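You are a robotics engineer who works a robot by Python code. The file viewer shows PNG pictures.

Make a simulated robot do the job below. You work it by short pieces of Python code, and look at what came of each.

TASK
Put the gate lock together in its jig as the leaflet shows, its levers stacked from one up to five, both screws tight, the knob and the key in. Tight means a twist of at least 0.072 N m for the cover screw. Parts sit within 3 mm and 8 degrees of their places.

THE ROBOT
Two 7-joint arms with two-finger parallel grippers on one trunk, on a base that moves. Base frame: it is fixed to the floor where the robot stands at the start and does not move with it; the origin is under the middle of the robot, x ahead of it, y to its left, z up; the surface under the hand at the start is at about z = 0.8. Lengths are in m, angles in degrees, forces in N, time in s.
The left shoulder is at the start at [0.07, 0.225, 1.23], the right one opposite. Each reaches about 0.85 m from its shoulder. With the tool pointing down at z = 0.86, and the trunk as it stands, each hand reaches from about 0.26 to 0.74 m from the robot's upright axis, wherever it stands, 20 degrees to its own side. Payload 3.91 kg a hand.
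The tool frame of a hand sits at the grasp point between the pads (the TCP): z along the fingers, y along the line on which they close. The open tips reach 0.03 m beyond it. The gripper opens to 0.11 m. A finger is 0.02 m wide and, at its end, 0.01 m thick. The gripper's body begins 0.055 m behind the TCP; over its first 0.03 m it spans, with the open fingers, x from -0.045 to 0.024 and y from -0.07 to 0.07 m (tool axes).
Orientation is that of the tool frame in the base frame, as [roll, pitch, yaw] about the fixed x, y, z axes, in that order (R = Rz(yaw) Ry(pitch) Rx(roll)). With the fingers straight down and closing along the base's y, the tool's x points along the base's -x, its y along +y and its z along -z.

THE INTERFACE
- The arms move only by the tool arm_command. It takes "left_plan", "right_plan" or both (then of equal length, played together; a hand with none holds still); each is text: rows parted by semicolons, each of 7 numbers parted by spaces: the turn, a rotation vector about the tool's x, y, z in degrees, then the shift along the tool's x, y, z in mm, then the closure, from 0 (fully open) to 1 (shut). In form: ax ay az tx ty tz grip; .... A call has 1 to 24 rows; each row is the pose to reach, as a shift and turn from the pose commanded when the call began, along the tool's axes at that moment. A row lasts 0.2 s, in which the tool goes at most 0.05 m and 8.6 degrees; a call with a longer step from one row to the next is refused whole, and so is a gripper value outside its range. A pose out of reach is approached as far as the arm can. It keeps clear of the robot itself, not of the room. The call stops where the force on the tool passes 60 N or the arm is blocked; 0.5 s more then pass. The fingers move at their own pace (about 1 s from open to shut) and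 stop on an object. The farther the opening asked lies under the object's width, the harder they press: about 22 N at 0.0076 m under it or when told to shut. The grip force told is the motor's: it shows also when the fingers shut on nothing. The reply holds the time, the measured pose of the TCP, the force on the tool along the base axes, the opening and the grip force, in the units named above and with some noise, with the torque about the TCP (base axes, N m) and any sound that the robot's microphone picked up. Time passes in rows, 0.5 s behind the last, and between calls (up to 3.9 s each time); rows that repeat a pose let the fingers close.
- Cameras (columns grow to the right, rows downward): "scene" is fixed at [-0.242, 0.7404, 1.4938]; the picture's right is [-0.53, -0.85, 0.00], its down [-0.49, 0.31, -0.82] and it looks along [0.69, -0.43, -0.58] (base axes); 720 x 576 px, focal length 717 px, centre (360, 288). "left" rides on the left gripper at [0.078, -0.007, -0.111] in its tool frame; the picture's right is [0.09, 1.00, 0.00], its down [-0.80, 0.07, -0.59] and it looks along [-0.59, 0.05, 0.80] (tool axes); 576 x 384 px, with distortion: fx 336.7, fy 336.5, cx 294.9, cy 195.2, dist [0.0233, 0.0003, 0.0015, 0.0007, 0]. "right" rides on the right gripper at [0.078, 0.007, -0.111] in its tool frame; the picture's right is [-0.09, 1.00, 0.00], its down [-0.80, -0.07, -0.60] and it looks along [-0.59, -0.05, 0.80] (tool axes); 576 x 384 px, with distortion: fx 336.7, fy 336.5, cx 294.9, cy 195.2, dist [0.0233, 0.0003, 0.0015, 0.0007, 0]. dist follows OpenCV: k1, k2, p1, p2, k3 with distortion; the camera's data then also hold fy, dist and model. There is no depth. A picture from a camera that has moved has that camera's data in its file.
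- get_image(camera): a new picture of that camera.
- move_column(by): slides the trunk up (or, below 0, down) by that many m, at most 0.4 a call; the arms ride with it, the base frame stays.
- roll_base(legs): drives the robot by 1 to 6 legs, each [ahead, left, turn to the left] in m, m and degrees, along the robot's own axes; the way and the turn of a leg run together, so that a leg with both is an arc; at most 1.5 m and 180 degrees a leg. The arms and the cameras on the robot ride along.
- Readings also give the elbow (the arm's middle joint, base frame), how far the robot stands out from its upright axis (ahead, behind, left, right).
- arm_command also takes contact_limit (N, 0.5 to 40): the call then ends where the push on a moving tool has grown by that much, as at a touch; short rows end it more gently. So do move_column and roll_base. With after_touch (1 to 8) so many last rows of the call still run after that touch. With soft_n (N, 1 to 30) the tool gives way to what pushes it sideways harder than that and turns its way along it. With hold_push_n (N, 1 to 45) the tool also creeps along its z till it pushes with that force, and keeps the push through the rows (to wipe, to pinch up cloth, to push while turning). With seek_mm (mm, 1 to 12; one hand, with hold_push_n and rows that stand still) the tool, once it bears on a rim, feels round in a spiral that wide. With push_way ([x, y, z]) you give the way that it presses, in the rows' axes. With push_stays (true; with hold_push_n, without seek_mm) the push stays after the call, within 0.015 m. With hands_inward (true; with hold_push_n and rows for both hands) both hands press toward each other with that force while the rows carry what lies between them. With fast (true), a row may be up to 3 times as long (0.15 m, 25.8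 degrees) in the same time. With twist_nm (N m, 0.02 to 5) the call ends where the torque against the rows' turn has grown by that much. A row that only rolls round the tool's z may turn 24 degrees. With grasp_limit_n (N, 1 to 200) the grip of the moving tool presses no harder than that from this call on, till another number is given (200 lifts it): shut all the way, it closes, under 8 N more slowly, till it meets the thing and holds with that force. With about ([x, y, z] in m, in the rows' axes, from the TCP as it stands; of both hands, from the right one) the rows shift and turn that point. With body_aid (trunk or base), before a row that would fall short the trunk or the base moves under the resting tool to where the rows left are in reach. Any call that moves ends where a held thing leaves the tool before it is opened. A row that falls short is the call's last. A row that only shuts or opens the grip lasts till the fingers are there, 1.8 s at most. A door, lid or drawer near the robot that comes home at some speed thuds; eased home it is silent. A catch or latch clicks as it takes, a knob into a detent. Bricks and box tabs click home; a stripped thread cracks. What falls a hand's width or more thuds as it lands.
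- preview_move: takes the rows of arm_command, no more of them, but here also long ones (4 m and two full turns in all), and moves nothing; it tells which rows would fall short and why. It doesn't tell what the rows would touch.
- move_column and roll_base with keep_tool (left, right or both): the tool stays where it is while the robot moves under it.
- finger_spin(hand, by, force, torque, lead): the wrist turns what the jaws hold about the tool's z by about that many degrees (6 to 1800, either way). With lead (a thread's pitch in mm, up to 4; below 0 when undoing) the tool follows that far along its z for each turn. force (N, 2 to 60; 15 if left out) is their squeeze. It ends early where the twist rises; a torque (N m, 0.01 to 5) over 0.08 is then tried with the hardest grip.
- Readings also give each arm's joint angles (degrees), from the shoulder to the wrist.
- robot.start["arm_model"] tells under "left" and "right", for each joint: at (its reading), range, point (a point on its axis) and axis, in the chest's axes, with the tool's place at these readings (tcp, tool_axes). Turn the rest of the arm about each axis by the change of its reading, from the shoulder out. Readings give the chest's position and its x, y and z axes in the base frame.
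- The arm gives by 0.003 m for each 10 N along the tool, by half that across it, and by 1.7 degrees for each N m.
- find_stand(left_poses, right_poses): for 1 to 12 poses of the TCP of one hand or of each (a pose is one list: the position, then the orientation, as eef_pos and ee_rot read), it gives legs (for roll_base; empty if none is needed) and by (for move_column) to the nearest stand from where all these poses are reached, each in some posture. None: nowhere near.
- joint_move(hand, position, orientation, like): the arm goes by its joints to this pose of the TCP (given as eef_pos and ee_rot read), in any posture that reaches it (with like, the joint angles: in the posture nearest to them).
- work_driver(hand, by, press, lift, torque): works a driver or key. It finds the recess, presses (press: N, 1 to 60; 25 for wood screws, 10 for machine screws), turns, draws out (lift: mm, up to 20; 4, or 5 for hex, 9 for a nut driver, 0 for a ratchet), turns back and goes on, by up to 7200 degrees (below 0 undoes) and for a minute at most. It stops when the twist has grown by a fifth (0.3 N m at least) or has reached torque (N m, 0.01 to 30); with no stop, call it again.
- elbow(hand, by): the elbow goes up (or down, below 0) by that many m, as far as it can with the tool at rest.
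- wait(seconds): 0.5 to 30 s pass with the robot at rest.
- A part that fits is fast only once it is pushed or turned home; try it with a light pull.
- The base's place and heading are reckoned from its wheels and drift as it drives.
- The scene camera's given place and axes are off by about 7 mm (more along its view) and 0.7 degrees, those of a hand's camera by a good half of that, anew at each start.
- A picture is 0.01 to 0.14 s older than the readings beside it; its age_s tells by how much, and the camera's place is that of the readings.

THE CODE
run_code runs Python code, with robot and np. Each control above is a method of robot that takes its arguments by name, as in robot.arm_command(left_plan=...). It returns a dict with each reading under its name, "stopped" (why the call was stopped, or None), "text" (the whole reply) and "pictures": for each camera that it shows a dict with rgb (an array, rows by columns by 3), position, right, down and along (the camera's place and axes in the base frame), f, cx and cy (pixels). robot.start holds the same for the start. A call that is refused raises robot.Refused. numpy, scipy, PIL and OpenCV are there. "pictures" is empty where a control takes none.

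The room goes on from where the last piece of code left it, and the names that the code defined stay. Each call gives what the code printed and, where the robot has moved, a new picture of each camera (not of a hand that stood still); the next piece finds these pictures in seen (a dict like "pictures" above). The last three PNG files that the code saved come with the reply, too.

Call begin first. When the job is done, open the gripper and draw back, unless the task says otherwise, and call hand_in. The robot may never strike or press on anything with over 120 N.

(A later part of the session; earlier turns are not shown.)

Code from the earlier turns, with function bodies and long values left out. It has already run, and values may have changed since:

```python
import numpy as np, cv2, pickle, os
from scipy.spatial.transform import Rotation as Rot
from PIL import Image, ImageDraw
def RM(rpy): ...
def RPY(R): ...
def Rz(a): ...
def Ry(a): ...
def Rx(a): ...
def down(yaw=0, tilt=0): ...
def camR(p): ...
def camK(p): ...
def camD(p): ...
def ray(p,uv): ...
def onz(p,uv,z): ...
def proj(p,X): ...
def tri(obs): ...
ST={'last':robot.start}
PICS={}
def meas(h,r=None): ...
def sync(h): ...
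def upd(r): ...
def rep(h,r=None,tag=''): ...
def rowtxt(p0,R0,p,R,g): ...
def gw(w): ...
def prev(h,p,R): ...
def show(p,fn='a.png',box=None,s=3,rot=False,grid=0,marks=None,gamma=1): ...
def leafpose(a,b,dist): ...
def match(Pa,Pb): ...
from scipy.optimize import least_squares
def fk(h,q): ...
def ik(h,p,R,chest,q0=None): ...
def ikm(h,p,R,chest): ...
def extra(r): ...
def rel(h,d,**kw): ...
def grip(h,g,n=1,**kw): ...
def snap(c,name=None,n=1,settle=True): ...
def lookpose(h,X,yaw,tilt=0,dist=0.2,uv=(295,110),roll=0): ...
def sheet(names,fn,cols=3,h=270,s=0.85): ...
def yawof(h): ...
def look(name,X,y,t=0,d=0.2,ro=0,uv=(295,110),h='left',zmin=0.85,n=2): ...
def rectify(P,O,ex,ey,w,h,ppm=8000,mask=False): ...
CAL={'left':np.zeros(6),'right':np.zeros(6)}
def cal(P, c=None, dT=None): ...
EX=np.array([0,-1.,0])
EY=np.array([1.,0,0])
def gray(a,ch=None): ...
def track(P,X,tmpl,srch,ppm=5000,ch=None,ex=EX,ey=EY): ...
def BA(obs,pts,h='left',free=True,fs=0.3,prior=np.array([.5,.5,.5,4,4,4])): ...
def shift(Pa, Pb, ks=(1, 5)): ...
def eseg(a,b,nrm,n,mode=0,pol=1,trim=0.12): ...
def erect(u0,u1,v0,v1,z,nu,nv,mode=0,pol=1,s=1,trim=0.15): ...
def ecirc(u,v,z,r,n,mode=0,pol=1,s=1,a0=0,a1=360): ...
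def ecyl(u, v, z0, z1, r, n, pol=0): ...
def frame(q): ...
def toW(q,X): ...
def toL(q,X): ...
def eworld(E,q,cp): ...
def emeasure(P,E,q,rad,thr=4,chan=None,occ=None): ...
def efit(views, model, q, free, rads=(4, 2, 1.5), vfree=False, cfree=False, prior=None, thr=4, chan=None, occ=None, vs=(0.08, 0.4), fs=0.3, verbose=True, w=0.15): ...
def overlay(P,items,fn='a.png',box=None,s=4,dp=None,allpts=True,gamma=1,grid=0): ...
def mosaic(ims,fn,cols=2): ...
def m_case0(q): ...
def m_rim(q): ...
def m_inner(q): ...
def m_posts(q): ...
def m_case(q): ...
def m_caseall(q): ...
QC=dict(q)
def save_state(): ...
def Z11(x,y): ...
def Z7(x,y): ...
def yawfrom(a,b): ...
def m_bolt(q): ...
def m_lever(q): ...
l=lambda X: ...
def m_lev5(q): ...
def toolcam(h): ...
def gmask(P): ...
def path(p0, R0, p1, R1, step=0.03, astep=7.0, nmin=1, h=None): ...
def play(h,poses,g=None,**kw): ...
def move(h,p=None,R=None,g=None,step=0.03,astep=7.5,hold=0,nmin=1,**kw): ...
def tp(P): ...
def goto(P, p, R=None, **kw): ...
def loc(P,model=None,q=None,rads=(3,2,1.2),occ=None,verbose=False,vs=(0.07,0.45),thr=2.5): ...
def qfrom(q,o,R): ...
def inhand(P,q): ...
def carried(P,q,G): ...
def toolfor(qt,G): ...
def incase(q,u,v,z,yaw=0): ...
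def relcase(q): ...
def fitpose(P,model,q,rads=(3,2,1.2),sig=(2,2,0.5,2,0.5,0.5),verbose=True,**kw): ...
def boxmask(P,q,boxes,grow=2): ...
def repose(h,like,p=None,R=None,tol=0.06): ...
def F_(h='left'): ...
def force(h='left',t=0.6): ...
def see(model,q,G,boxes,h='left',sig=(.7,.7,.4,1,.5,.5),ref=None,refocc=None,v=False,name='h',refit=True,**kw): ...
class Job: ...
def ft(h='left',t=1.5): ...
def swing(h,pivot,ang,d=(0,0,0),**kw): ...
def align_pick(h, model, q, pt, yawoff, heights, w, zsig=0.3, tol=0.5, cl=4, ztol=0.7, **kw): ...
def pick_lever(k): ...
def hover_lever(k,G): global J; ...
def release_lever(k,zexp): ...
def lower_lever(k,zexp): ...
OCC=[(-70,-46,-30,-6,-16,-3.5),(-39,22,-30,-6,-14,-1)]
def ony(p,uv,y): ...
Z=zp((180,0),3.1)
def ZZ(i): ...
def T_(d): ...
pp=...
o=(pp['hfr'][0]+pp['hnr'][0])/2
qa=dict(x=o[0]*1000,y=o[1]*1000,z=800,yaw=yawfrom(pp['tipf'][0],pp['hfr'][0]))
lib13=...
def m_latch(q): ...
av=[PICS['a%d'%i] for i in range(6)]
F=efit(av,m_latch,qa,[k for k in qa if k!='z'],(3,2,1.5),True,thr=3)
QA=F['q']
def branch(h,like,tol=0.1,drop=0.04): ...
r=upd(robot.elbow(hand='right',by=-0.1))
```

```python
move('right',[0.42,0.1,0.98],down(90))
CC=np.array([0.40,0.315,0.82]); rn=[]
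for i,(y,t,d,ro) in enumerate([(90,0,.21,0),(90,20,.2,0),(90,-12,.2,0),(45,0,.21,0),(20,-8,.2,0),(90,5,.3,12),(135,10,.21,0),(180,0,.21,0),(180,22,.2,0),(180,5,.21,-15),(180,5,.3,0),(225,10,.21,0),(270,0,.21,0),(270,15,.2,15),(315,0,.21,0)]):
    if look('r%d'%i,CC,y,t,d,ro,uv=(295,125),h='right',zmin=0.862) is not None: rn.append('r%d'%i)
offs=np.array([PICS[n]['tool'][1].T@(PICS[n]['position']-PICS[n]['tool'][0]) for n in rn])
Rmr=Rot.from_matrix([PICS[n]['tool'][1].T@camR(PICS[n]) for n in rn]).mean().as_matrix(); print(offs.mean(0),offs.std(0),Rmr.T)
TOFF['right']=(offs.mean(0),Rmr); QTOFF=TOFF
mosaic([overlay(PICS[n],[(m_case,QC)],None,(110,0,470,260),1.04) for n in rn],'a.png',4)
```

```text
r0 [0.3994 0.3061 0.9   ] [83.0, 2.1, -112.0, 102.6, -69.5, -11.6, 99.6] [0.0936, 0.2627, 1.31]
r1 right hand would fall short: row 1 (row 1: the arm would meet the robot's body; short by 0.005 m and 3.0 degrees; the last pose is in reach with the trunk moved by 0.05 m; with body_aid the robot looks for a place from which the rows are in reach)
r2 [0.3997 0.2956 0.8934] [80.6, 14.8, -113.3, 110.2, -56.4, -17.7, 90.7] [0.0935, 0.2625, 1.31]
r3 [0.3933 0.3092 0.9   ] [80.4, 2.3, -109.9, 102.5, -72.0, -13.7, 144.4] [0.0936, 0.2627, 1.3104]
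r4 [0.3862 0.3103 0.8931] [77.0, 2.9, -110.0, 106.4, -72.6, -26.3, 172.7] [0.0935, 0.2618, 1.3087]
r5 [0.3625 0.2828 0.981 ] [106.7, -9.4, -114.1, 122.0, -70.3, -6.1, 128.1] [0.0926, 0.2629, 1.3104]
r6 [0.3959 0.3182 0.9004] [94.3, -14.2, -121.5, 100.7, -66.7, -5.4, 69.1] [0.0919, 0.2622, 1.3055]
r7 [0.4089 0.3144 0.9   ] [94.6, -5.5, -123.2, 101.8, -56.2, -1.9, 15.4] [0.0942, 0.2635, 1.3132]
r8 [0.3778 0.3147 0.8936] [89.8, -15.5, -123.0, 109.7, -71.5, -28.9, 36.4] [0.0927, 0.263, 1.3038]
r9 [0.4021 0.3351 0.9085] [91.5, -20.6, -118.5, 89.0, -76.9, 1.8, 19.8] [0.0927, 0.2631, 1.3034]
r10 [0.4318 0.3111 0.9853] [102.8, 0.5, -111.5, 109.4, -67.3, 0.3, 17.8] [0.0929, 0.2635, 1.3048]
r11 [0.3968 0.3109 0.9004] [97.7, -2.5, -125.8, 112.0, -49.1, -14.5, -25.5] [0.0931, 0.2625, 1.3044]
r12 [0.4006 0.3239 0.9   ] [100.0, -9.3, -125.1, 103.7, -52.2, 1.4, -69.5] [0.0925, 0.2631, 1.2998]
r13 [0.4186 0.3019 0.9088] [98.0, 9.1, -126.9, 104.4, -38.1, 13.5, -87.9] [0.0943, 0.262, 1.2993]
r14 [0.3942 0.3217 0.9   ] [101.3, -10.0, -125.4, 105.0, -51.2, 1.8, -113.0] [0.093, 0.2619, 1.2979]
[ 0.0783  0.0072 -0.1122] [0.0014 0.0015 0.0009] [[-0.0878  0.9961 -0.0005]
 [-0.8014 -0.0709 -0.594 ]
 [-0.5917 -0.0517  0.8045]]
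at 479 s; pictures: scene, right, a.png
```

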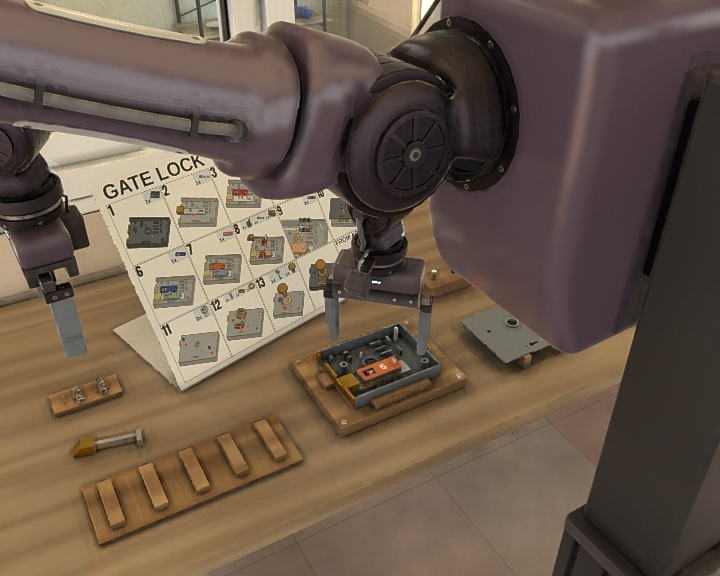

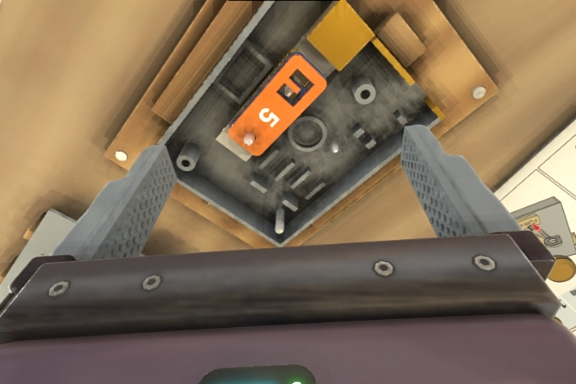

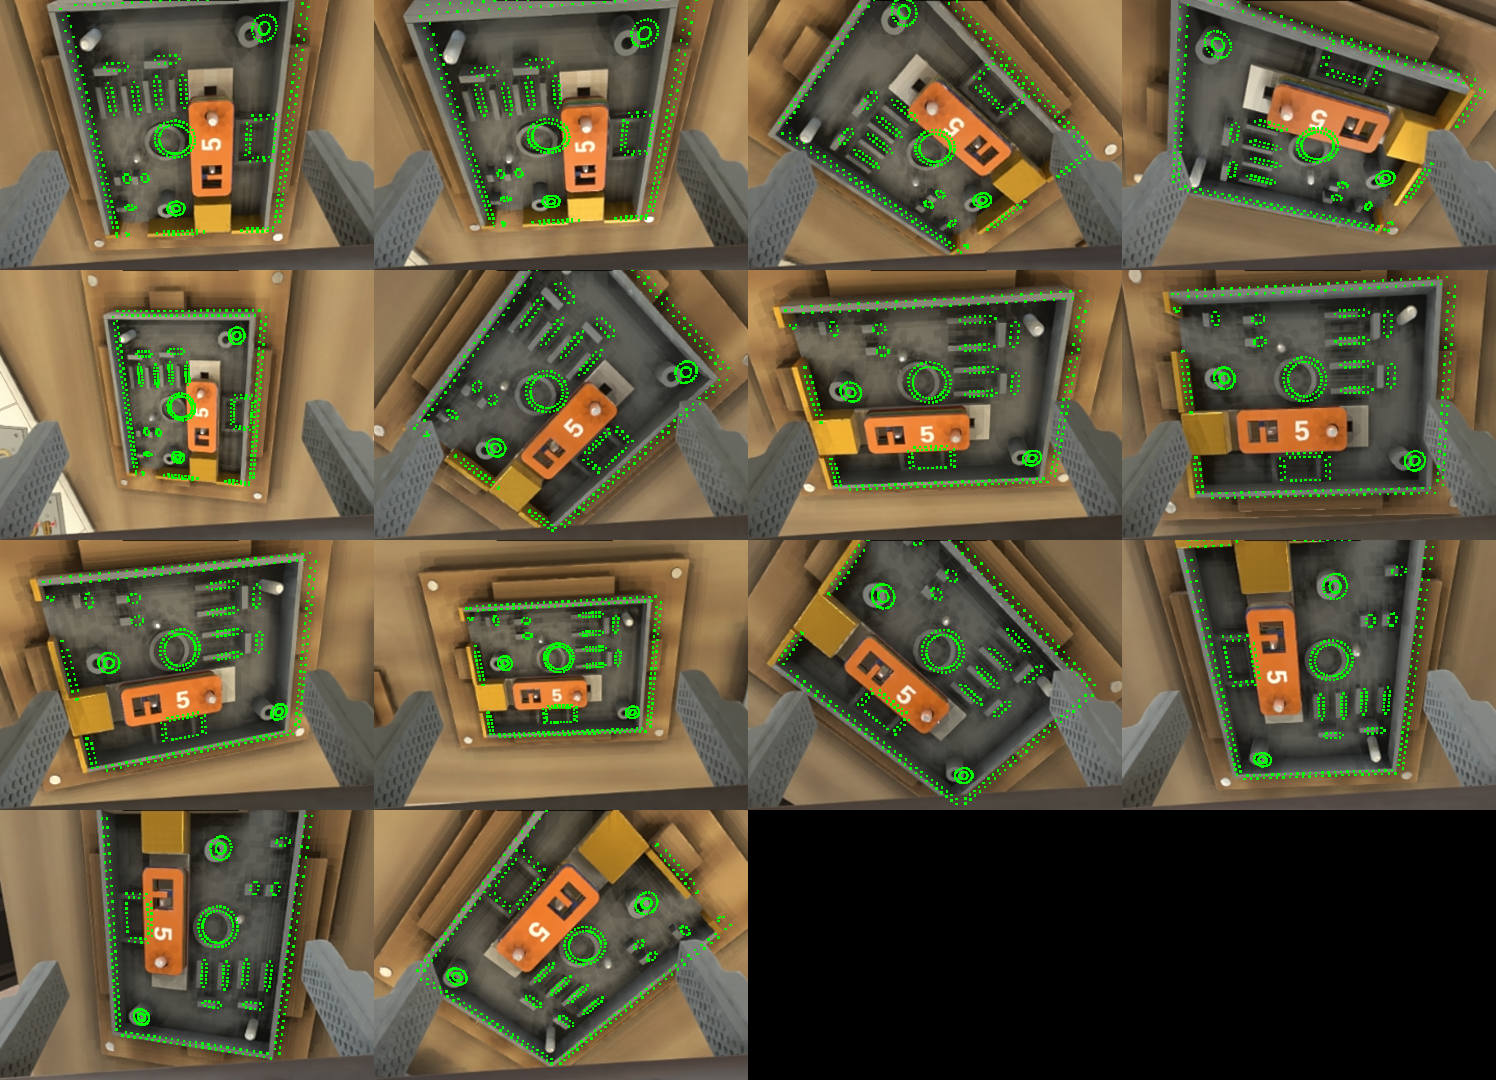

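```python
QC0=dict(QC); Pk=cal(PICS['k1']); Pd=cal(PICS['d3'])
feats={'B1':(np.array([54.07,-36.05,0]),Pd,.0095),'B2':(np.array([-48,12,0]),Pd,.0095),'dig':(np.array([-2,-17.6,-1.4]),cal(PICS['k2']),.016)}
ob=[]
for k,(L,Pr,sz) in feats.items():
    X=toW(QC0,L); tm=gray(rectify(Pr,X,EX,EY,sz,sz,4000))
    for n in rn:
        t=track(cal(PICS[n]),X,tm,0.011,4000)
        if t and t[1]>0.7: ob.append((n,L,t[0]))
def f(x):
    q=dict(QC0,x=QC0['x']+x[6],y=QC0['y']+x[7],z=QC0['z']+x[8],yaw=QC0['yaw']+x[9])
    return np.r_[np.concatenate([proj(cal(PICS[n],x[:6]),toW(q,L))-uv for n,L,uv in ob]),x[:6]/[.5,.5,.5,4,4,4],x[8]]
s=least_squares(f,np.zeros(10),loss='soft_l1'); print(len(ob),s.x,np.abs(s.fun).mean())
CAL['right']=s.x[:6]; q=dict(QC0,x=QC0['x']+s.x[6],y=QC0['y']+s.x[7],z=QC0['z']+s.x[8],yaw=QC0['yaw']+s.x[9])
rv_=[PICS[n] for n in rn]
F=efit(rv_,m_case,q,['x','y','z','yaw'],(3,2,1.5,1.2),True,True,thr=2.5,occ=lambda P,q:boxmask(P,q,OCC,1),vs=(0.08,0.5))
CAL['right']=F['c']; QC=F['q']
for P,dp in zip(rv_,F['dps']): P['dp']=dp
print(np.std(F['dps'],0)); save_state()
mosaic([overlay(PICS[n],[(m_case,QC)],None,(110,0,470,260),2) for n in rn[::4]],'a.png',2)
```

```text
41 [ 0.0491  0.4016 -0.1947  3.8083 -1.3914 -0.9992  1.7056  1.0063 -0.691   0.1674] 0.5721112688924221
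n 4290 med 0.09 inl 0.99 x=402.51(0.16) y=315.07(0.16) z=834.68(0.84) yaw=-2.24(0.21) cal [-0.0464  0.4629 -0.0855  3.5192 -1.6514 -1.5229] [0.0404 0.1259 0.1781 0.3758 0.5024 0.7013]
[0.0271 0.0251 0.0256 0.31   0.3068 0.343 ]
at 479 s; pictures: a.png
```

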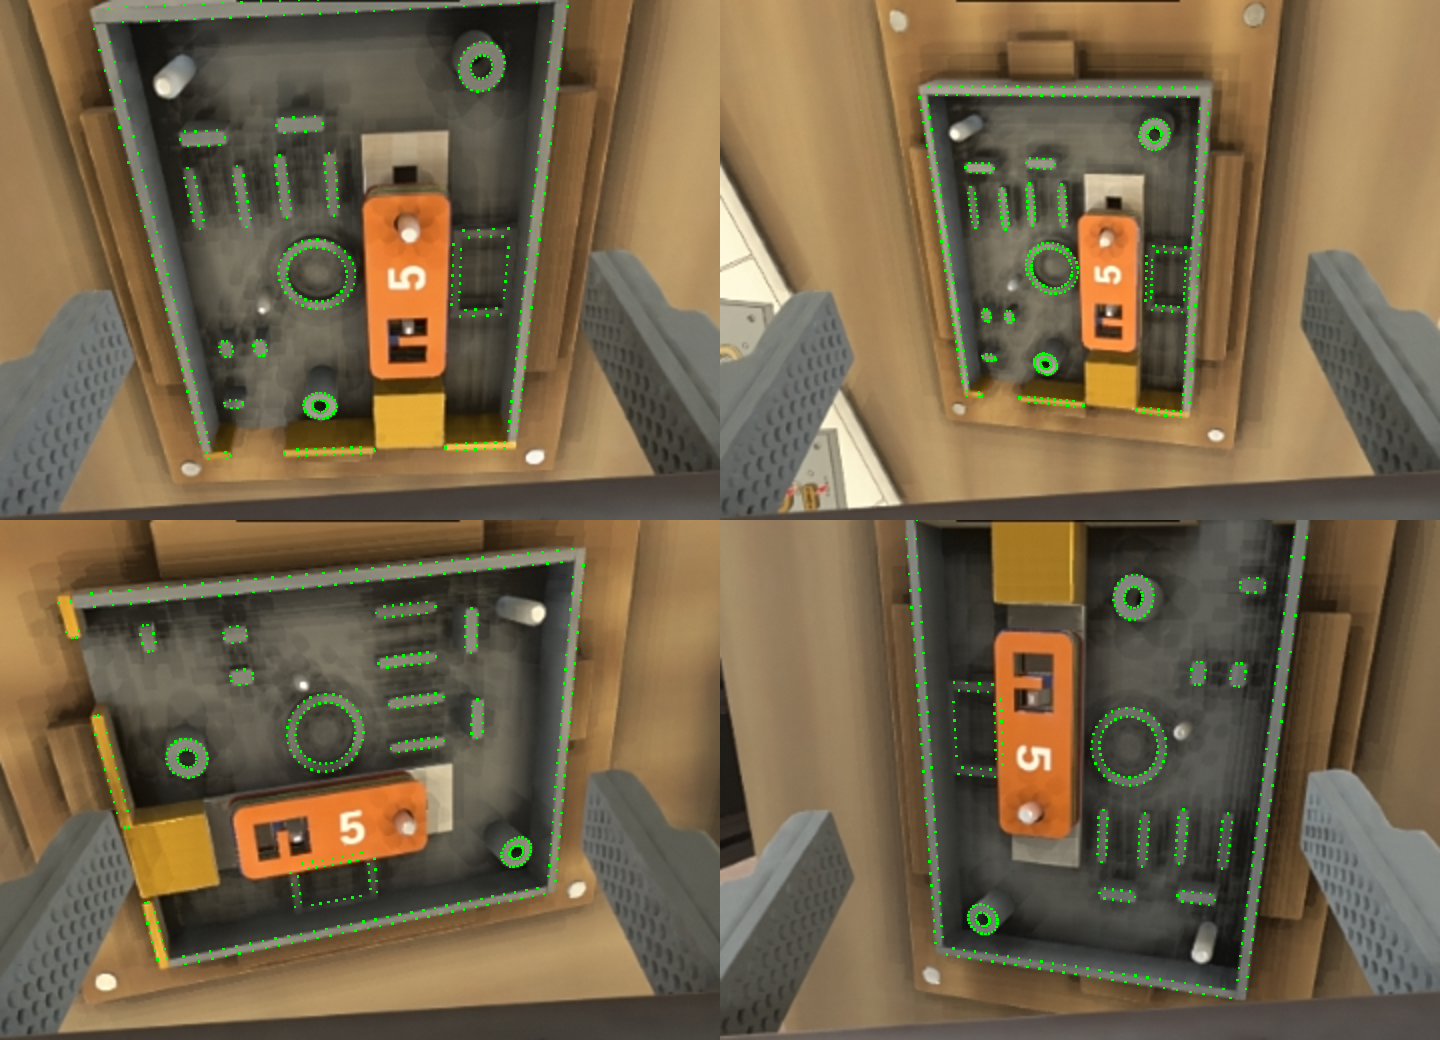

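```python
rel('right',[0,0,0.06]); move('right',[0.42,0.2,0.98],down(200)); move('right',[0.55,0.0,0.98],down(120))
FO=np.array([0.655,-0.085,0.808]); fn=[]
for i,(y,t,d,ro) in enumerate([(90,0,.23,0),(180,10,.22,0),(180,25,.2,0),(225,10,.22,0),(270,0,.23,0),(0,-10,.23,0),(45,0,.22,0),(135,10,.22,0)]):
    if y==0: move('right',[0.62,-0.08,0.95],down(135))
    if look('g%d'%i,FO,y,t,d,ro,uv=(295,100),h='right',zmin=0.872) is not None: fn.append('g%d'%i)
sheet(fn,'a.png')
```

```text
g0 [ 0.6549 -0.0873  0.9124] [88.4, 41.5, -115.4, 64.6, -65.2, 9.7, 25.3] [0.0932, 0.2614, 1.3061]
g1 [ 0.6374 -0.0848  0.9033] [99.5, 47.9, -134.2, 83.7, -45.5, 3.7, -52.4] [0.094, 0.2622, 1.3054]
g2 [ 0.6154 -0.0841  0.9034] [100.2, 60.8, -136.1, 98.9, -32.0, -14.6, -56.8] [0.0938, 0.2622, 1.3054]
g3 [ 0.6424 -0.0973  0.9033] [102.3, 46.4, -142.0, 78.2, -38.1, 18.0, -98.0] [0.094, 0.2622, 1.3054]
g4 [ 0.6551 -0.0827  0.9124] [103.7, 32.8, -147.8, 71.5, -44.0, 25.4, -136.5] [0.0941, 0.2624, 1.3057]
g5 [ 0.6346 -0.0849  0.9104] [73.4, 55.9, -90.0, 80.9, -65.8, -11.0, 112.3] [0.0935, 0.262, 1.2994]
g6 [ 0.656  -0.0844  0.903 ] [79.0, 43.2, -97.5, 61.7, -72.6, 0.1, 64.2] [0.0936, 0.2621, 1.2994]
g7 [ 0.6427 -0.0724  0.9033] [88.6, 45.4, -115.5, 78.4, -61.8, -5.9, -11.0] [0.0932, 0.2622, 1.3037]
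at 513 s; pictures: scene, right, a.png
```

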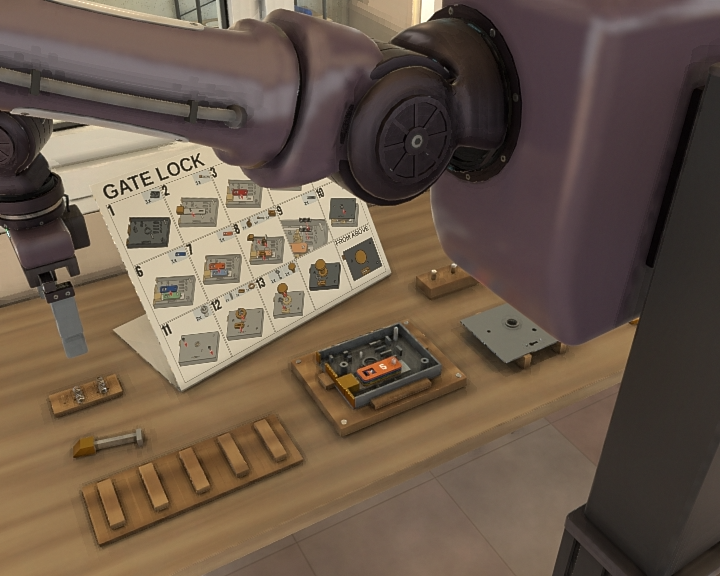

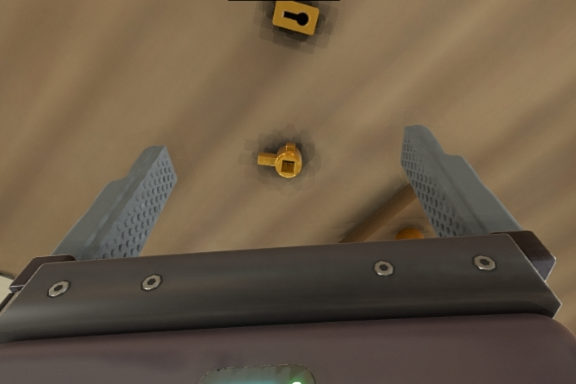

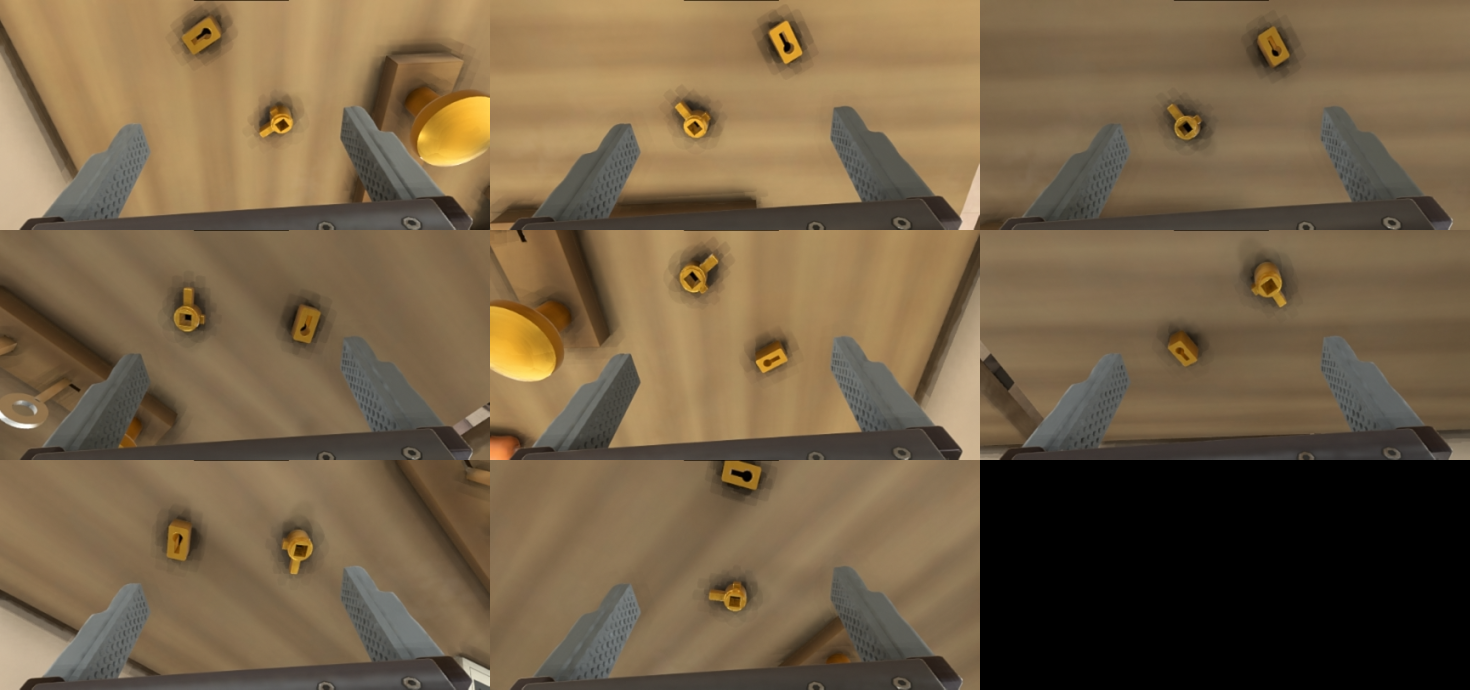

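```python
XF,res=tri([(cal(PICS['g7']),(288,166)),(cal(PICS['g0']),(282/.85,125/.85)),(cal(PICS['g4']),((692-490)/.85,(279-230)/.85)),(cal(PICS['g5']),((1271-980)/.85,(285-230)/.85))]); print(XF,res)
XK,res=tri([(cal(PICS['g0']),(202/.85,36/.85)),(cal(PICS['g4']),((772-490)/.85,(361-230)/.85)),(cal(PICS['g5']),((1183-980)/.85,(354-230)/.85)),(cal(PICS['g1']),((786-490)/.85,42/.85))]); print(XK,res)
def crops(names,X,r,s,fn,cols=4,items=None,grid=10):
    ims=[]
    for n in names:
        P=PICS[n]; u,v=proj(cal(P),X); b=(int(u-r),int(max(0,v-r)),int(u-r)+2*r,int(max(0,v-r))+2*r)
        im=overlay(P,items,None,b,s) if items else show(P,None,b,s,grid=grid)
        ImageDraw.Draw(im).text((im.width-50,im.height-14),n,fill=(255,255,255)); ims.append(im)
    mosaic(ims,fn,cols)
crops(fn,XF-[0,0,0.005],32,5.8,'a.png'); crops(fn,XK-[0,0,0.004],32,5.8,'b.png')
```

```text
[ 0.6288 -0.0528  0.8169] [array([0.1, 0.6]), array([-0.4,  0. ]), array([-0.4, -0.9]), array([-1.3,  0.3])]
[ 0.6831 -0.1242  0.8149] [array([-1.6,  0.8]), array([-0.6, -0.6]), array([-0.6, -0.2]), array([0.5, 0.7])]
at 513 s; pictures: a.png, b.png
```

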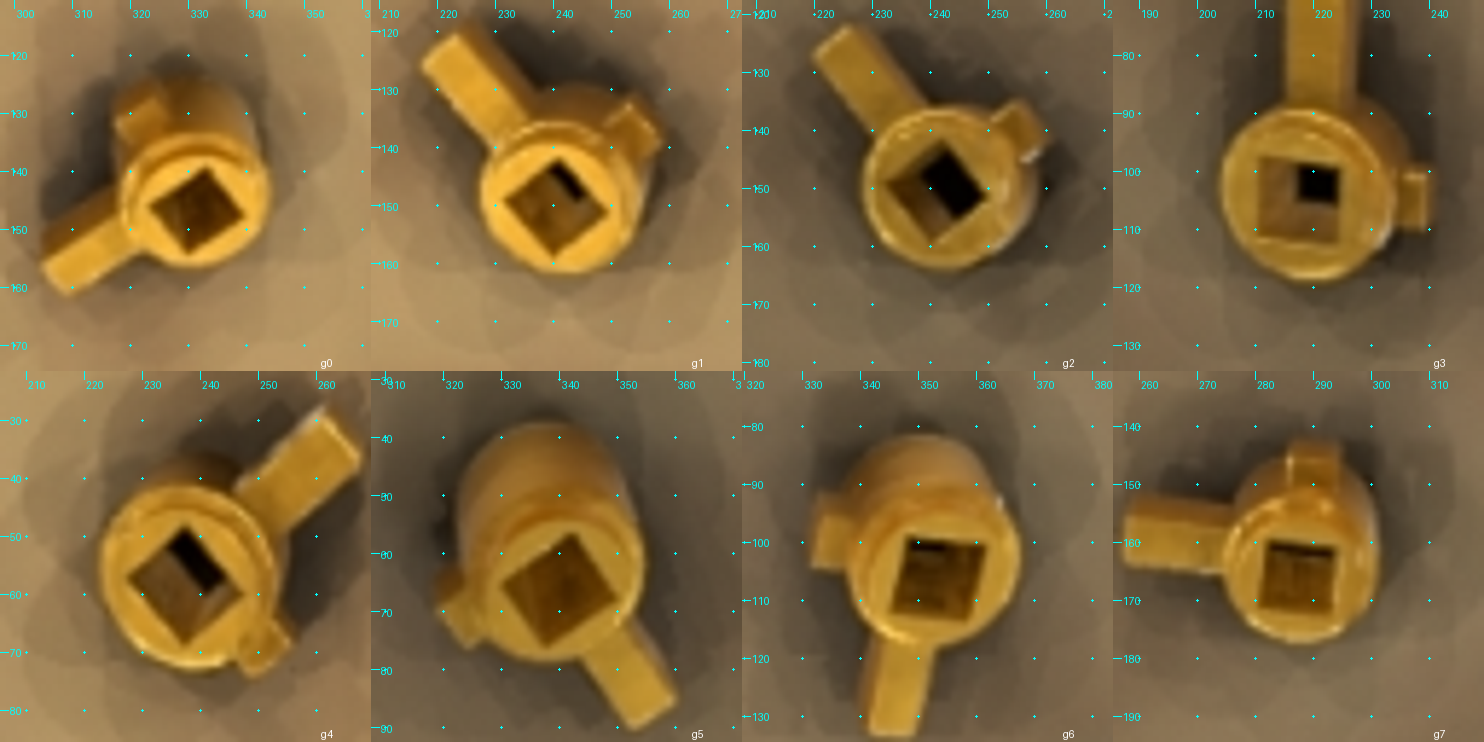

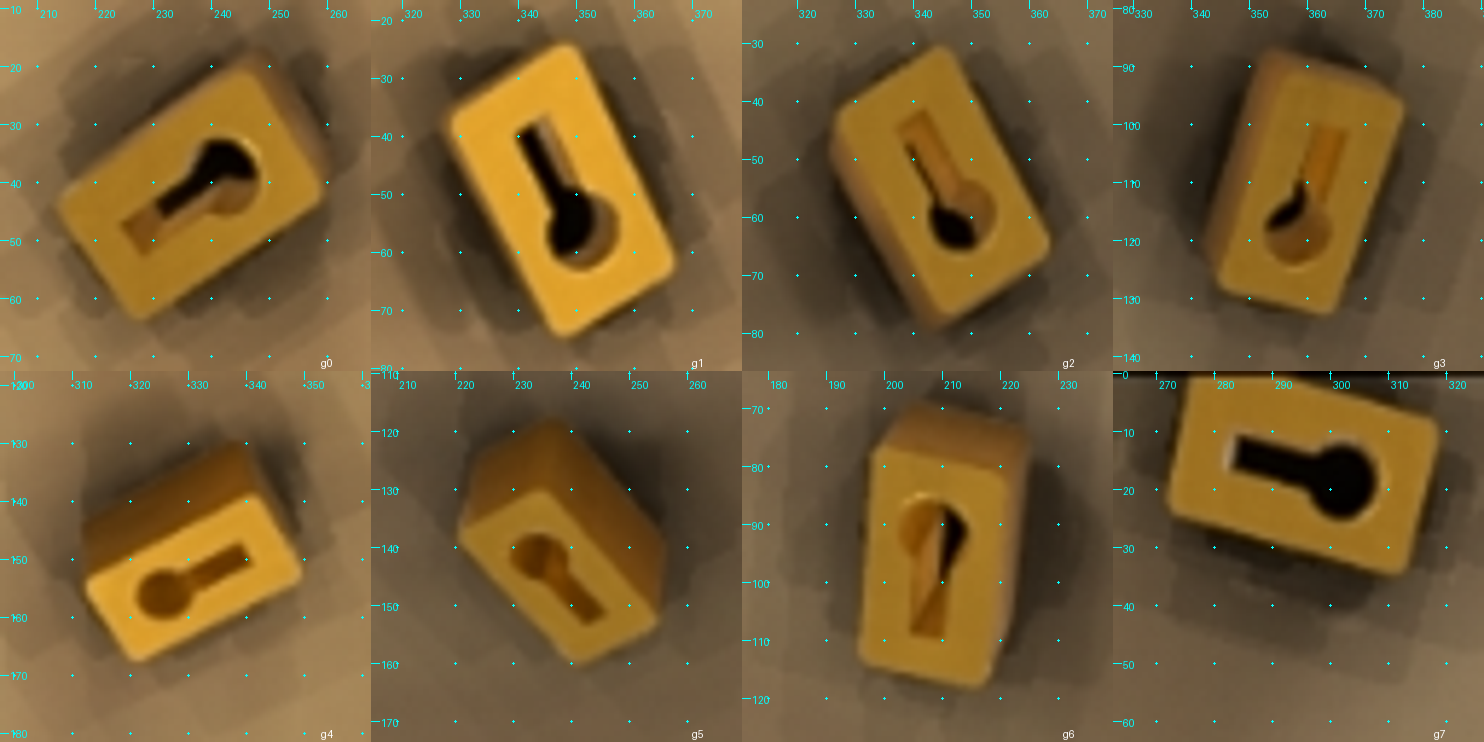

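```python
lib14=r'''
def m_foll(q):
    a=q['aw']
    return np.vstack([erect(-q['s'],q['s'],-q['s'],q['s'],q['H'],4,4,1,1,-1,.22),ecirc(0,0,q['h'],q['r'],12,0,0,1,120,330),ecyl(0,0,3,q['h']-7,q['r'],4,0),
      eseg((-a,11,q['az']),(-a,q['al'],q['az']),(-1,0,0),5,0,1),eseg((a,11,q['az']),(a,q['al'],q['az']),(1,0,0),5,0,1),eseg((-a,q['al'],q['az']),(a,q['al'],q['az']),(0,1,0),3,0,1,.25),
      eseg((q['ll'],-2.5,q['lz']),(q['ll'],2.5,q['lz']),(1,0,0),2,0,1,.3)])
def keyhole(q,z,pol=1):
    return np.vstack([ecirc(q['ku'],0,z,q['kr'],12,1,pol,-1,50,310),erect(q['ku']+4,q['ke'],-q['kw'],q['kw'],z,4,0,1,pol,-1),eseg((q['ke'],-q['kw'],z),(q['ke'],q['kw'],z),(-1,0,0),1,1,pol)])
def m_block(q):
    return np.vstack([erect(-q['a'],q['a'],-q['b'],q['b'],q['H'],9,5,0,1),keyhole(q,q['H'])])
'''
open('lib14.py','w').write(lib14); exec(lib14)
gv=[PICS[n] for n in fn]
qf=dict(x=XF[0]*1000,y=XF[1]*1000,z=799.5,yaw=38,s=4.3,H=17.5,h=15.5,r=9,aw=3,az=13,al=21,ll=12.5,lz=10)
qk=dict(x=XK[0]*1000,y=XK[1]*1000,z=799.5,yaw=126,a=12,b=6.8,H=15,ku=-4,kr=3.3,ke=8,kw=1.7)
def joint(m1,q1,m2,q2):
    q=dict(x=0,y=0,z=799.5,yaw=0); q.update({k+'_1':v for k,v in q1.items()}); q.update({k+'_2':v for k,v in q2.items()})
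    sub=lambda q,s:{k[:-2]:v for k,v in q.items() if k.endswith(s)}
    def m(q):
        o=[]
        for mm,s in ((m1,'_1'),(m2,'_2')):
            qq=sub(q,s); E=mm(qq); R=Rz(qq['yaw']); c=E[:,9]!=2
            E[:,:3]=E[:,:3]@R.T+[-qq['y'],qq['x'],0]; E[:,3:6]=E[:,3:6]@R.T; E[c,6:9]=E[c,6:9]@R.T; o.append(E)
        return np.vstack(o)
    return m,q,sub
m,q,sub=joint(m_foll,qf,m_block,qk)
F=efit(gv,m,q,[k for k in q if '_' in k and k[:2]!='z_'],(3,2,1.5,1.2),True,thr=3,vs=(0.06,0.4))
for P,dp in zip(gv,F['dps']): P['dp']=dp
QF,QK=sub(F['q'],'_1'),sub(F['q'],'_2')
crops(fn,XF-[0,0,0.005],32,5.8,'a.png',items=[(m_foll,QF)]); crops(fn,XK-[0,0,0.004],32,5.8,'b.png',items=[(m_block,QK)])
```

```text
n 594 med 0.1 inl 0.97 x_1=629.10(0.18) y_1=-53.51(0.20) yaw_1=32.87(0.36) s_1=4.24(0.04) H_1=18.49(0.53) h_1=15.21(0.61) r_1=9.10(0.07) aw_1=2.93(0.16) az_1=13.17(0.79) al_1=21.00(0.23) ll_1=12.25(1.31) lz_1=12.06(6.81) x_2=683.00(0.20) y_2=-124.20(0.18) yaw_2=116.48(0.38) a_2=12.09(0.09) b_2=6.85(0.07) H_2=15.19(0.56) ku_2=-3.96(0.12) kr_2=3.51(0.06) ke_2=7.50(0.19) kw_2=1.89(0.06)
at 513 s; pictures: a.png, b.png
```

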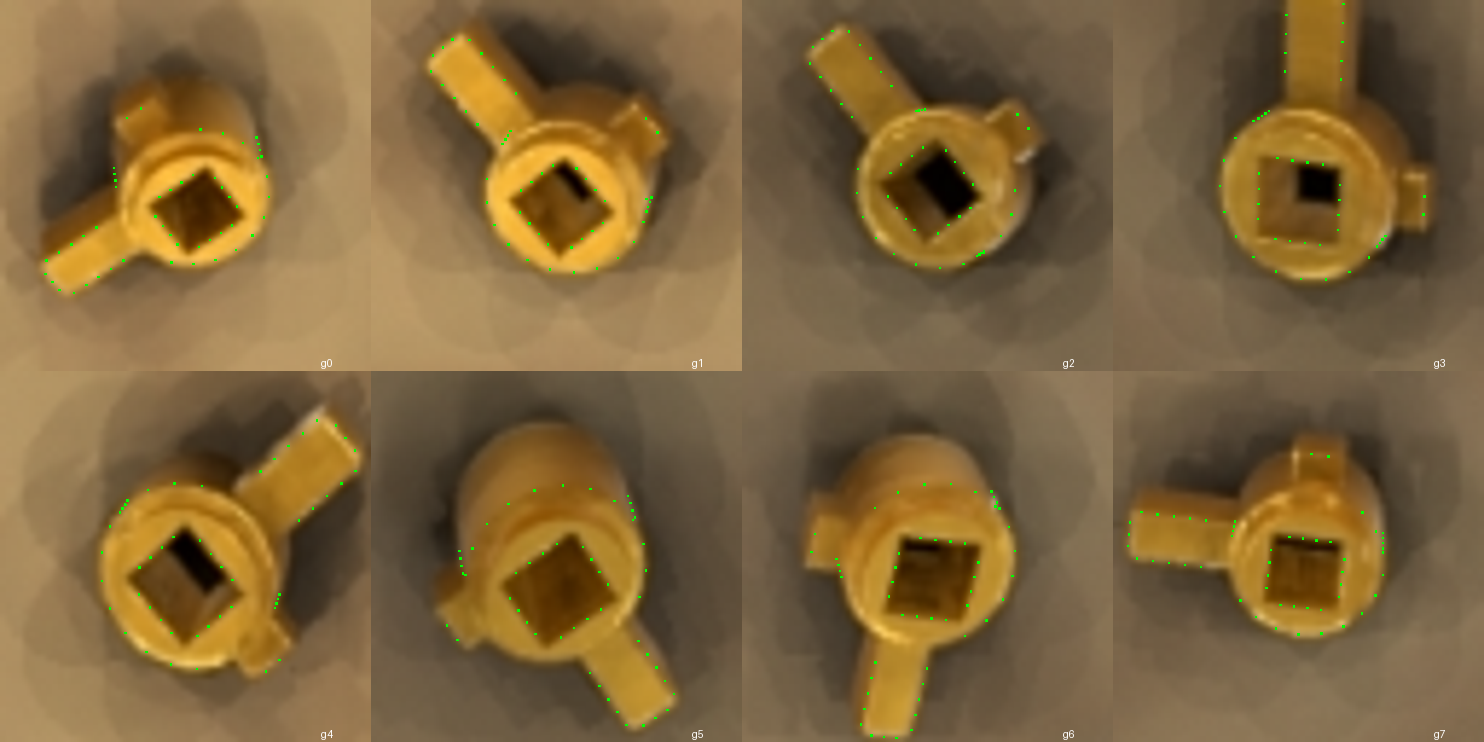

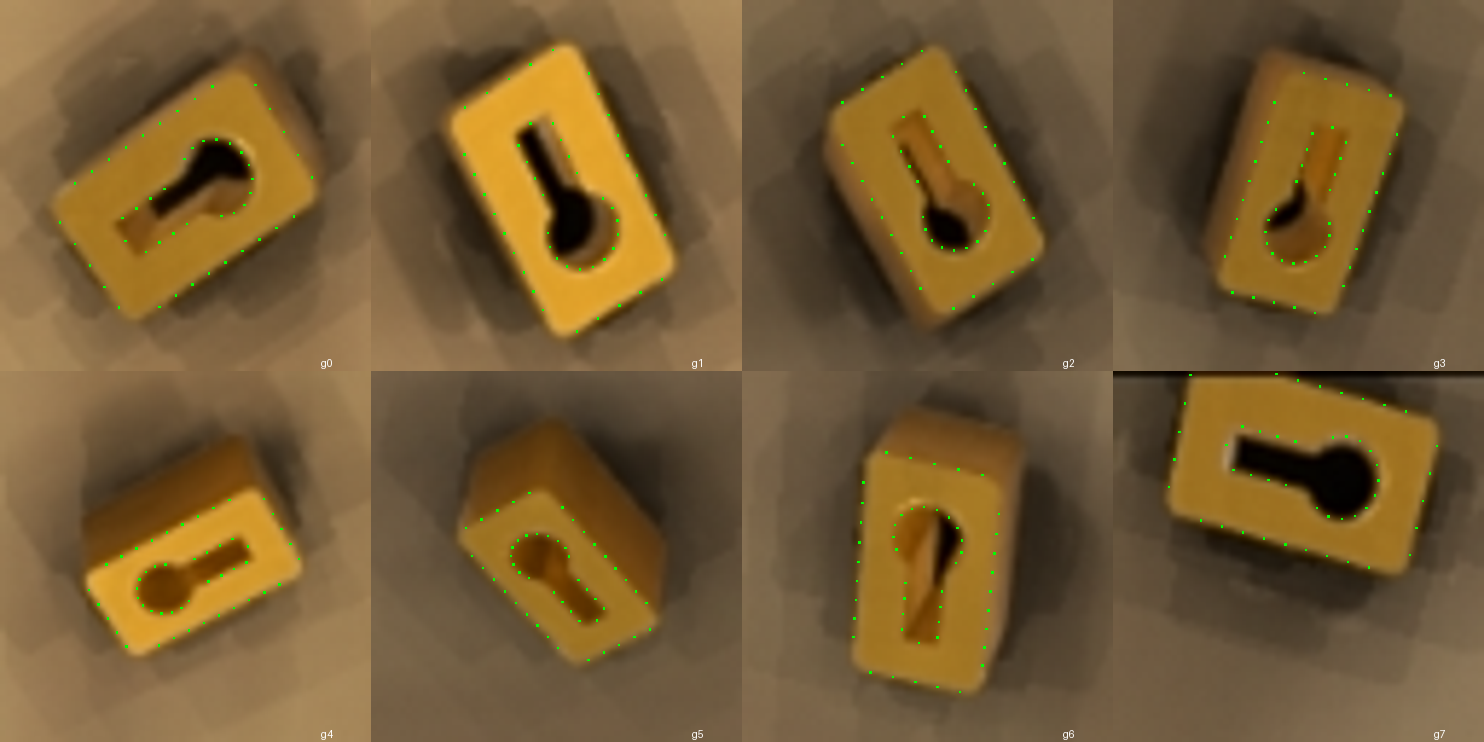

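```python
def cz(i,X,r=32,s=5.8,cols=4):
    P=PICS[fn[i]]; u,v=proj(cal(P),X); b=(int(u-r),int(max(0,v-r))); W=int(2*r*s)
    return lambda x,y:zp(b,s)(x-W*(i%cols),y-W*(i//cols))
Xc=XF-[0,0,0.005]
for d in ({3:(1427,172),6:(808,566),7:(1293,458),0:(118,118),4:(289,647)},{3:(1428,228),6:(813,513),7:(1340,461),5:(435,607),4:(256,675)}):
    X,res=tri([(cal(PICS[fn[i]]),cz(i,Xc)(*uv)) for i,uv in d.items()]); print(toL(QF,X),res)
move('right',[0.63,-0.055,0.90],down(QF['yaw']),g=gw(0.032))
P=snap('right','h',2); T=toolcam('right'); mk=[]
for s in (-1,1):
    y0=s*P['w']/2; y1=y0+s*0.01
    mk.append(proj(T,np.array([[.01,y0,-.04],[.01,y0,.03],[-.01,y0,.03],[-.01,y0,-.04]]))); mk.append(proj(T,np.array([[.01,y0,.03],[.01,y1,.03],[.01,y1,0]])))
A=show(P,None,(200,110,380,220),8,marks=mk)
P2=PICS['f30']; T=toolcam('left'); mk=[]
for s in (-1,1):
    y0=s*P2['w']/2; y1=y0+s*0.01
    mk.append(proj(T,np.array([[.01,y0,-.04],[.01,y0,.03],[-.01,y0,.03],[-.01,y0,-.04]]))); mk.append(proj(T,np.array([[.01,y0,.03],[.01,y1,.03],[.01,y1,0]])))
mosaic([A,show(P2,None,(210,110,390,220),8,marks=mk)],'a.png',1); print(ST['last']['right_joint angles'])
```

```text
[11.9596  2.8129 10.8175] [array([-0.4,  0.9]), array([ 0.3, -0.3]), array([ 0.5, -1.1]), array([-0.4,  1. ]), array([ 0.5, -0.6])]
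[12.2707 -2.6338 10.6296] [array([-0.5, -0.2]), array([0.6, 0.3]), array([ 0.5, -1.1]), array([0.4, 0.1]), array([0.1, 0.4])]
[74.9, 45.5, -93.0, 70.5, -73.6, -5.6, 81.8]
at 517 s; pictures: scene, right, a.png
```

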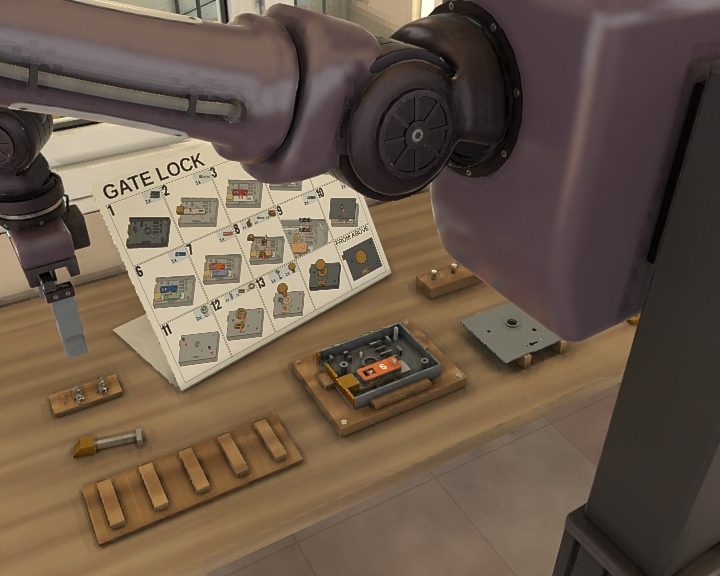

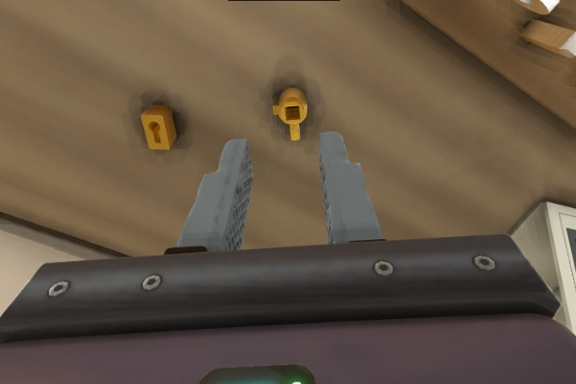

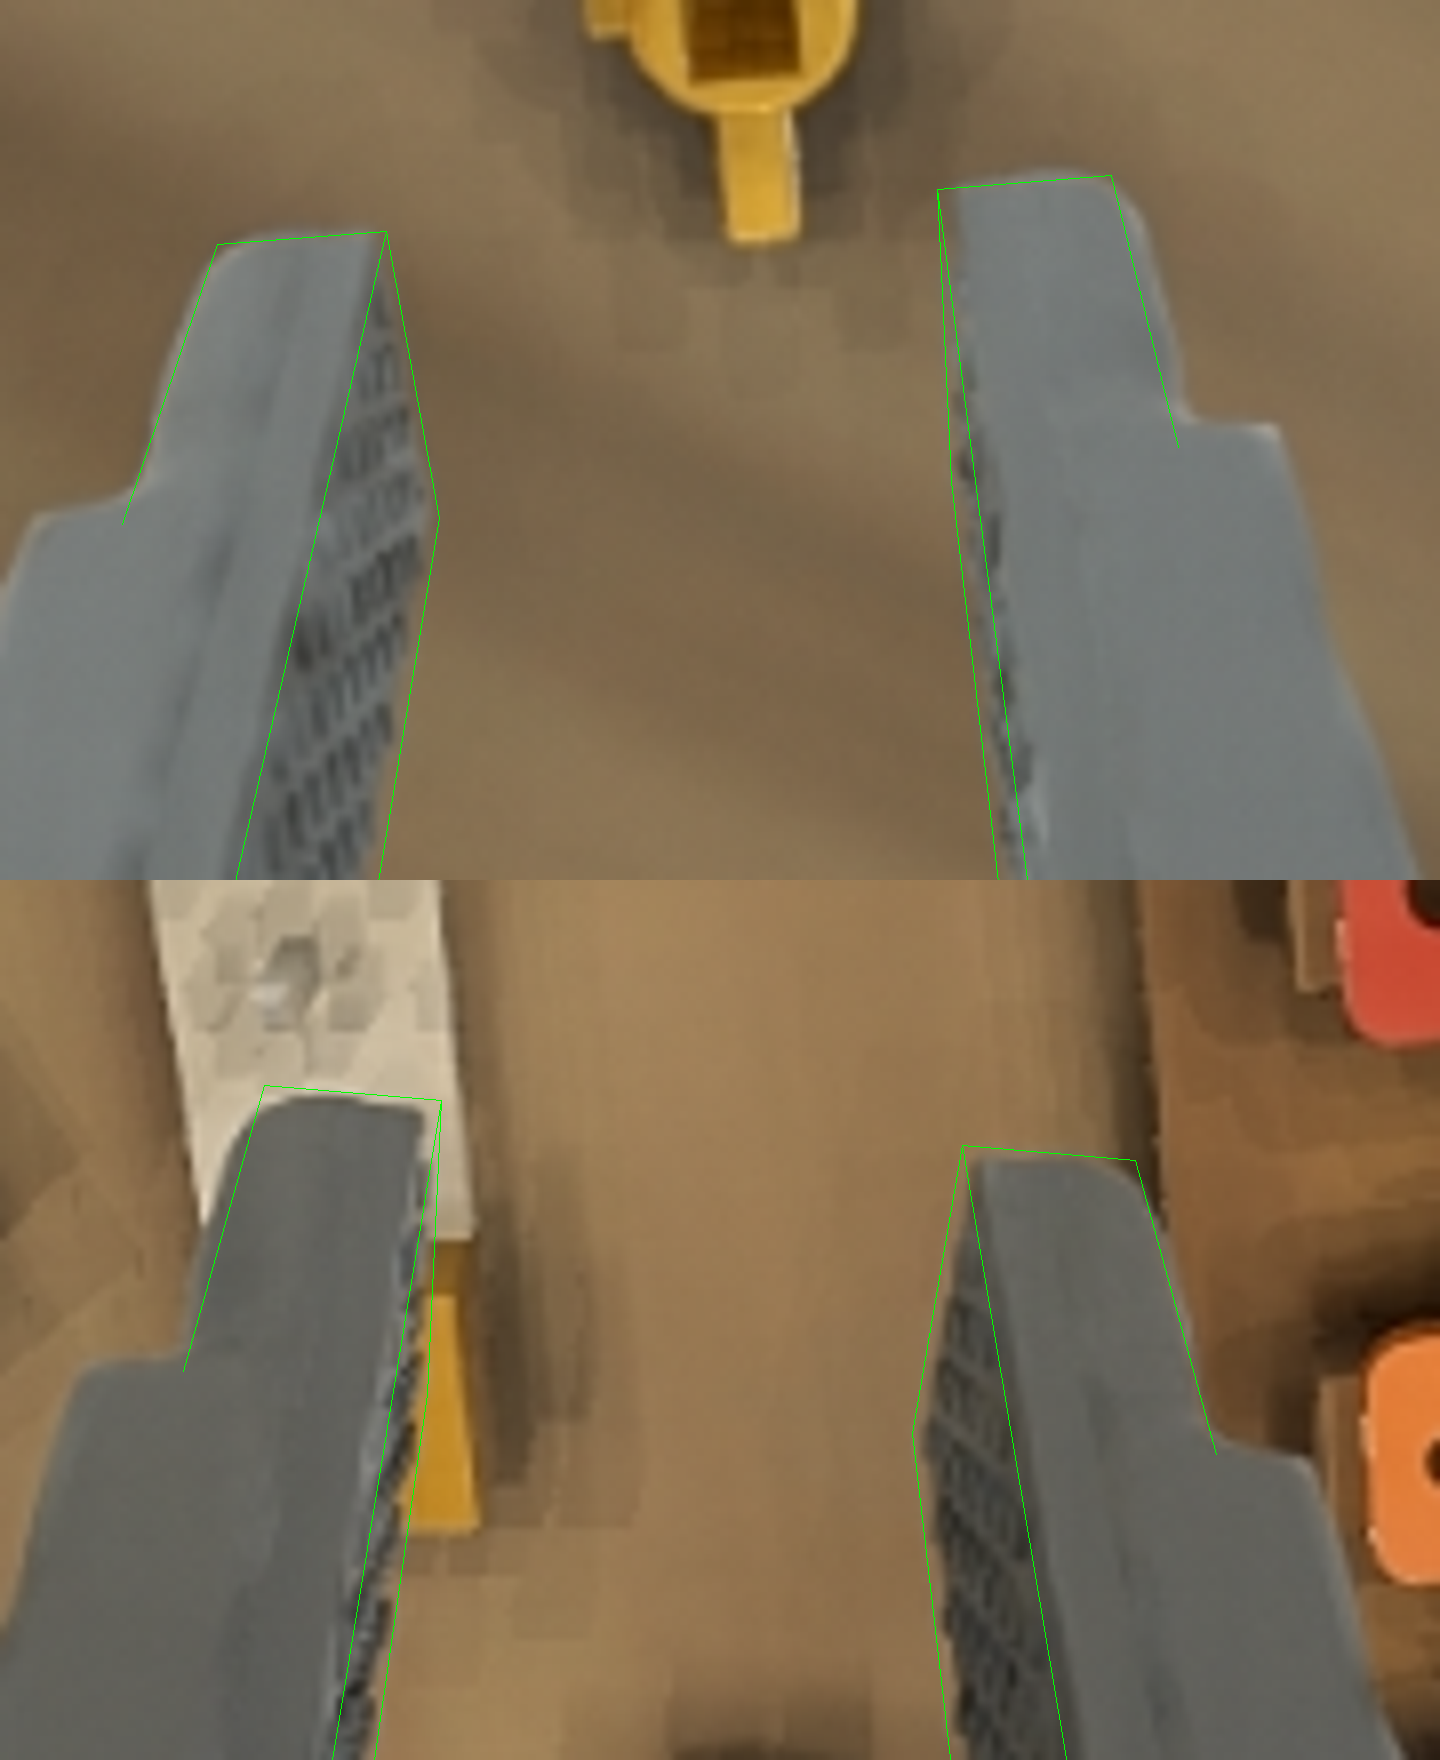

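```python
QF.update(lz=10.7,ll=12.2,z=799.5); QK['z']=799.5
move('right',[0.63,-0.055,0.90],down(120)); move('right',[0.63,-0.055,0.89],down(QF['yaw']+180))
def pick(h,model,q,pt,yawoff,heights,w,lift=0.05,g=1.0,zsig=0.3,sc=8,gkw={},**kw):
    P,q,ok=align_pick(h,model,q,pt,yawoff,heights,w,zsig=zsig,**kw)
    if not ok: overlay(P,[(model,q)],'b.png',s=sc); return None,q
    fk_={k:v for k,v in kw.items() if k in ('thr','chan')}
    G0=inhand(P,q); grip(h,g,**gkw); rep(h)
    P=snap(h,'h',2); q1=fitpose(P,model,carried(P,q,G0),sig=(1,1,.2,2,.5,.5),verbose=False,**fk_); G1=inhand(P,q1)
    rel(h,[0,0,0.012],step=0.004); rel(h,[0,0,lift-0.012],step=0.02)
    P=snap(h,'h',2); q1=fitpose(P,model,carried(P,q1,G1),sig=(.7,.7,.2,1,.7,.7),**fk_); G=inhand(P,q1)
    print(G0[0]*1000,G1[0]*1000,G[0]*1000,Rot.from_matrix(G0[1].T@G[1]).as_rotvec(degrees=True)); rep(h)
    overlay(P,[(model,q1)],'b.png',s=sc)
    return G,q
G,_=pick('right',m_foll,QF,(1.6,0,7.5),180,(28,14,0),0.031,lift=0.09,sc=10,thr=3)
```

```text
tips [ 0.64  0.44 26.84] yaw -0.10 obj 628.8 -53.0 799.5 33.3 [ 1.  -0.2 -0.4]
  tips [ 2.04  1.   15.47] yaw -0.20 obj 628.9 -53.4 799.5 33.5 [0.4 0.1 0.6]
  tips [-0.1  -0.36 13.27] yaw -0.19 obj 629.1 -53.1 799.5 33.4 [ 0.8 -0.4  0.6]
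  tips [-0.5  -0.49  0.93] yaw 0.01 obj 630.5 -53.2 799.5 33.6 [-0.2  0.2  0.3]
  tips [0.17 0.14 0.4 ] yaw 0.44 obj 629.2 -53.7 799.5 33.3 [ 0.3  0.3 -0.5]
 right pos [0.6297, -0.0547, 0.8378] rot [180.0, 0.2, 33.8] F [0.9, -1.1, 0.5] T [-0.01, -0.03, 0.02] w 0.0201 gf 22.5 stop None {}
n 26 med 0.19 inl 0.81 x=628.61(0.25) y=-53.55(0.21) z=890.00(0.20) yaw=33.31(0.95) rx=-0.22(0.64) ry=0.23(0.60) 
[-0.0708 -1.7635 37.9045] [-0.2275 -1.5763 37.9016] [-0.2368 -1.6045 37.9022] [-0.1189  0.1286  0.0438]
 right pos [0.6287, -0.0544, 0.9276] rot [-179.9, 0.2, 33.8] F [-0.6, -0.2, -0.3] T [-0.01, -0.03, 0.01] w 0.02 gf 21.6 stop None {}
at 535 s; pictures: scene, right, b.png
```

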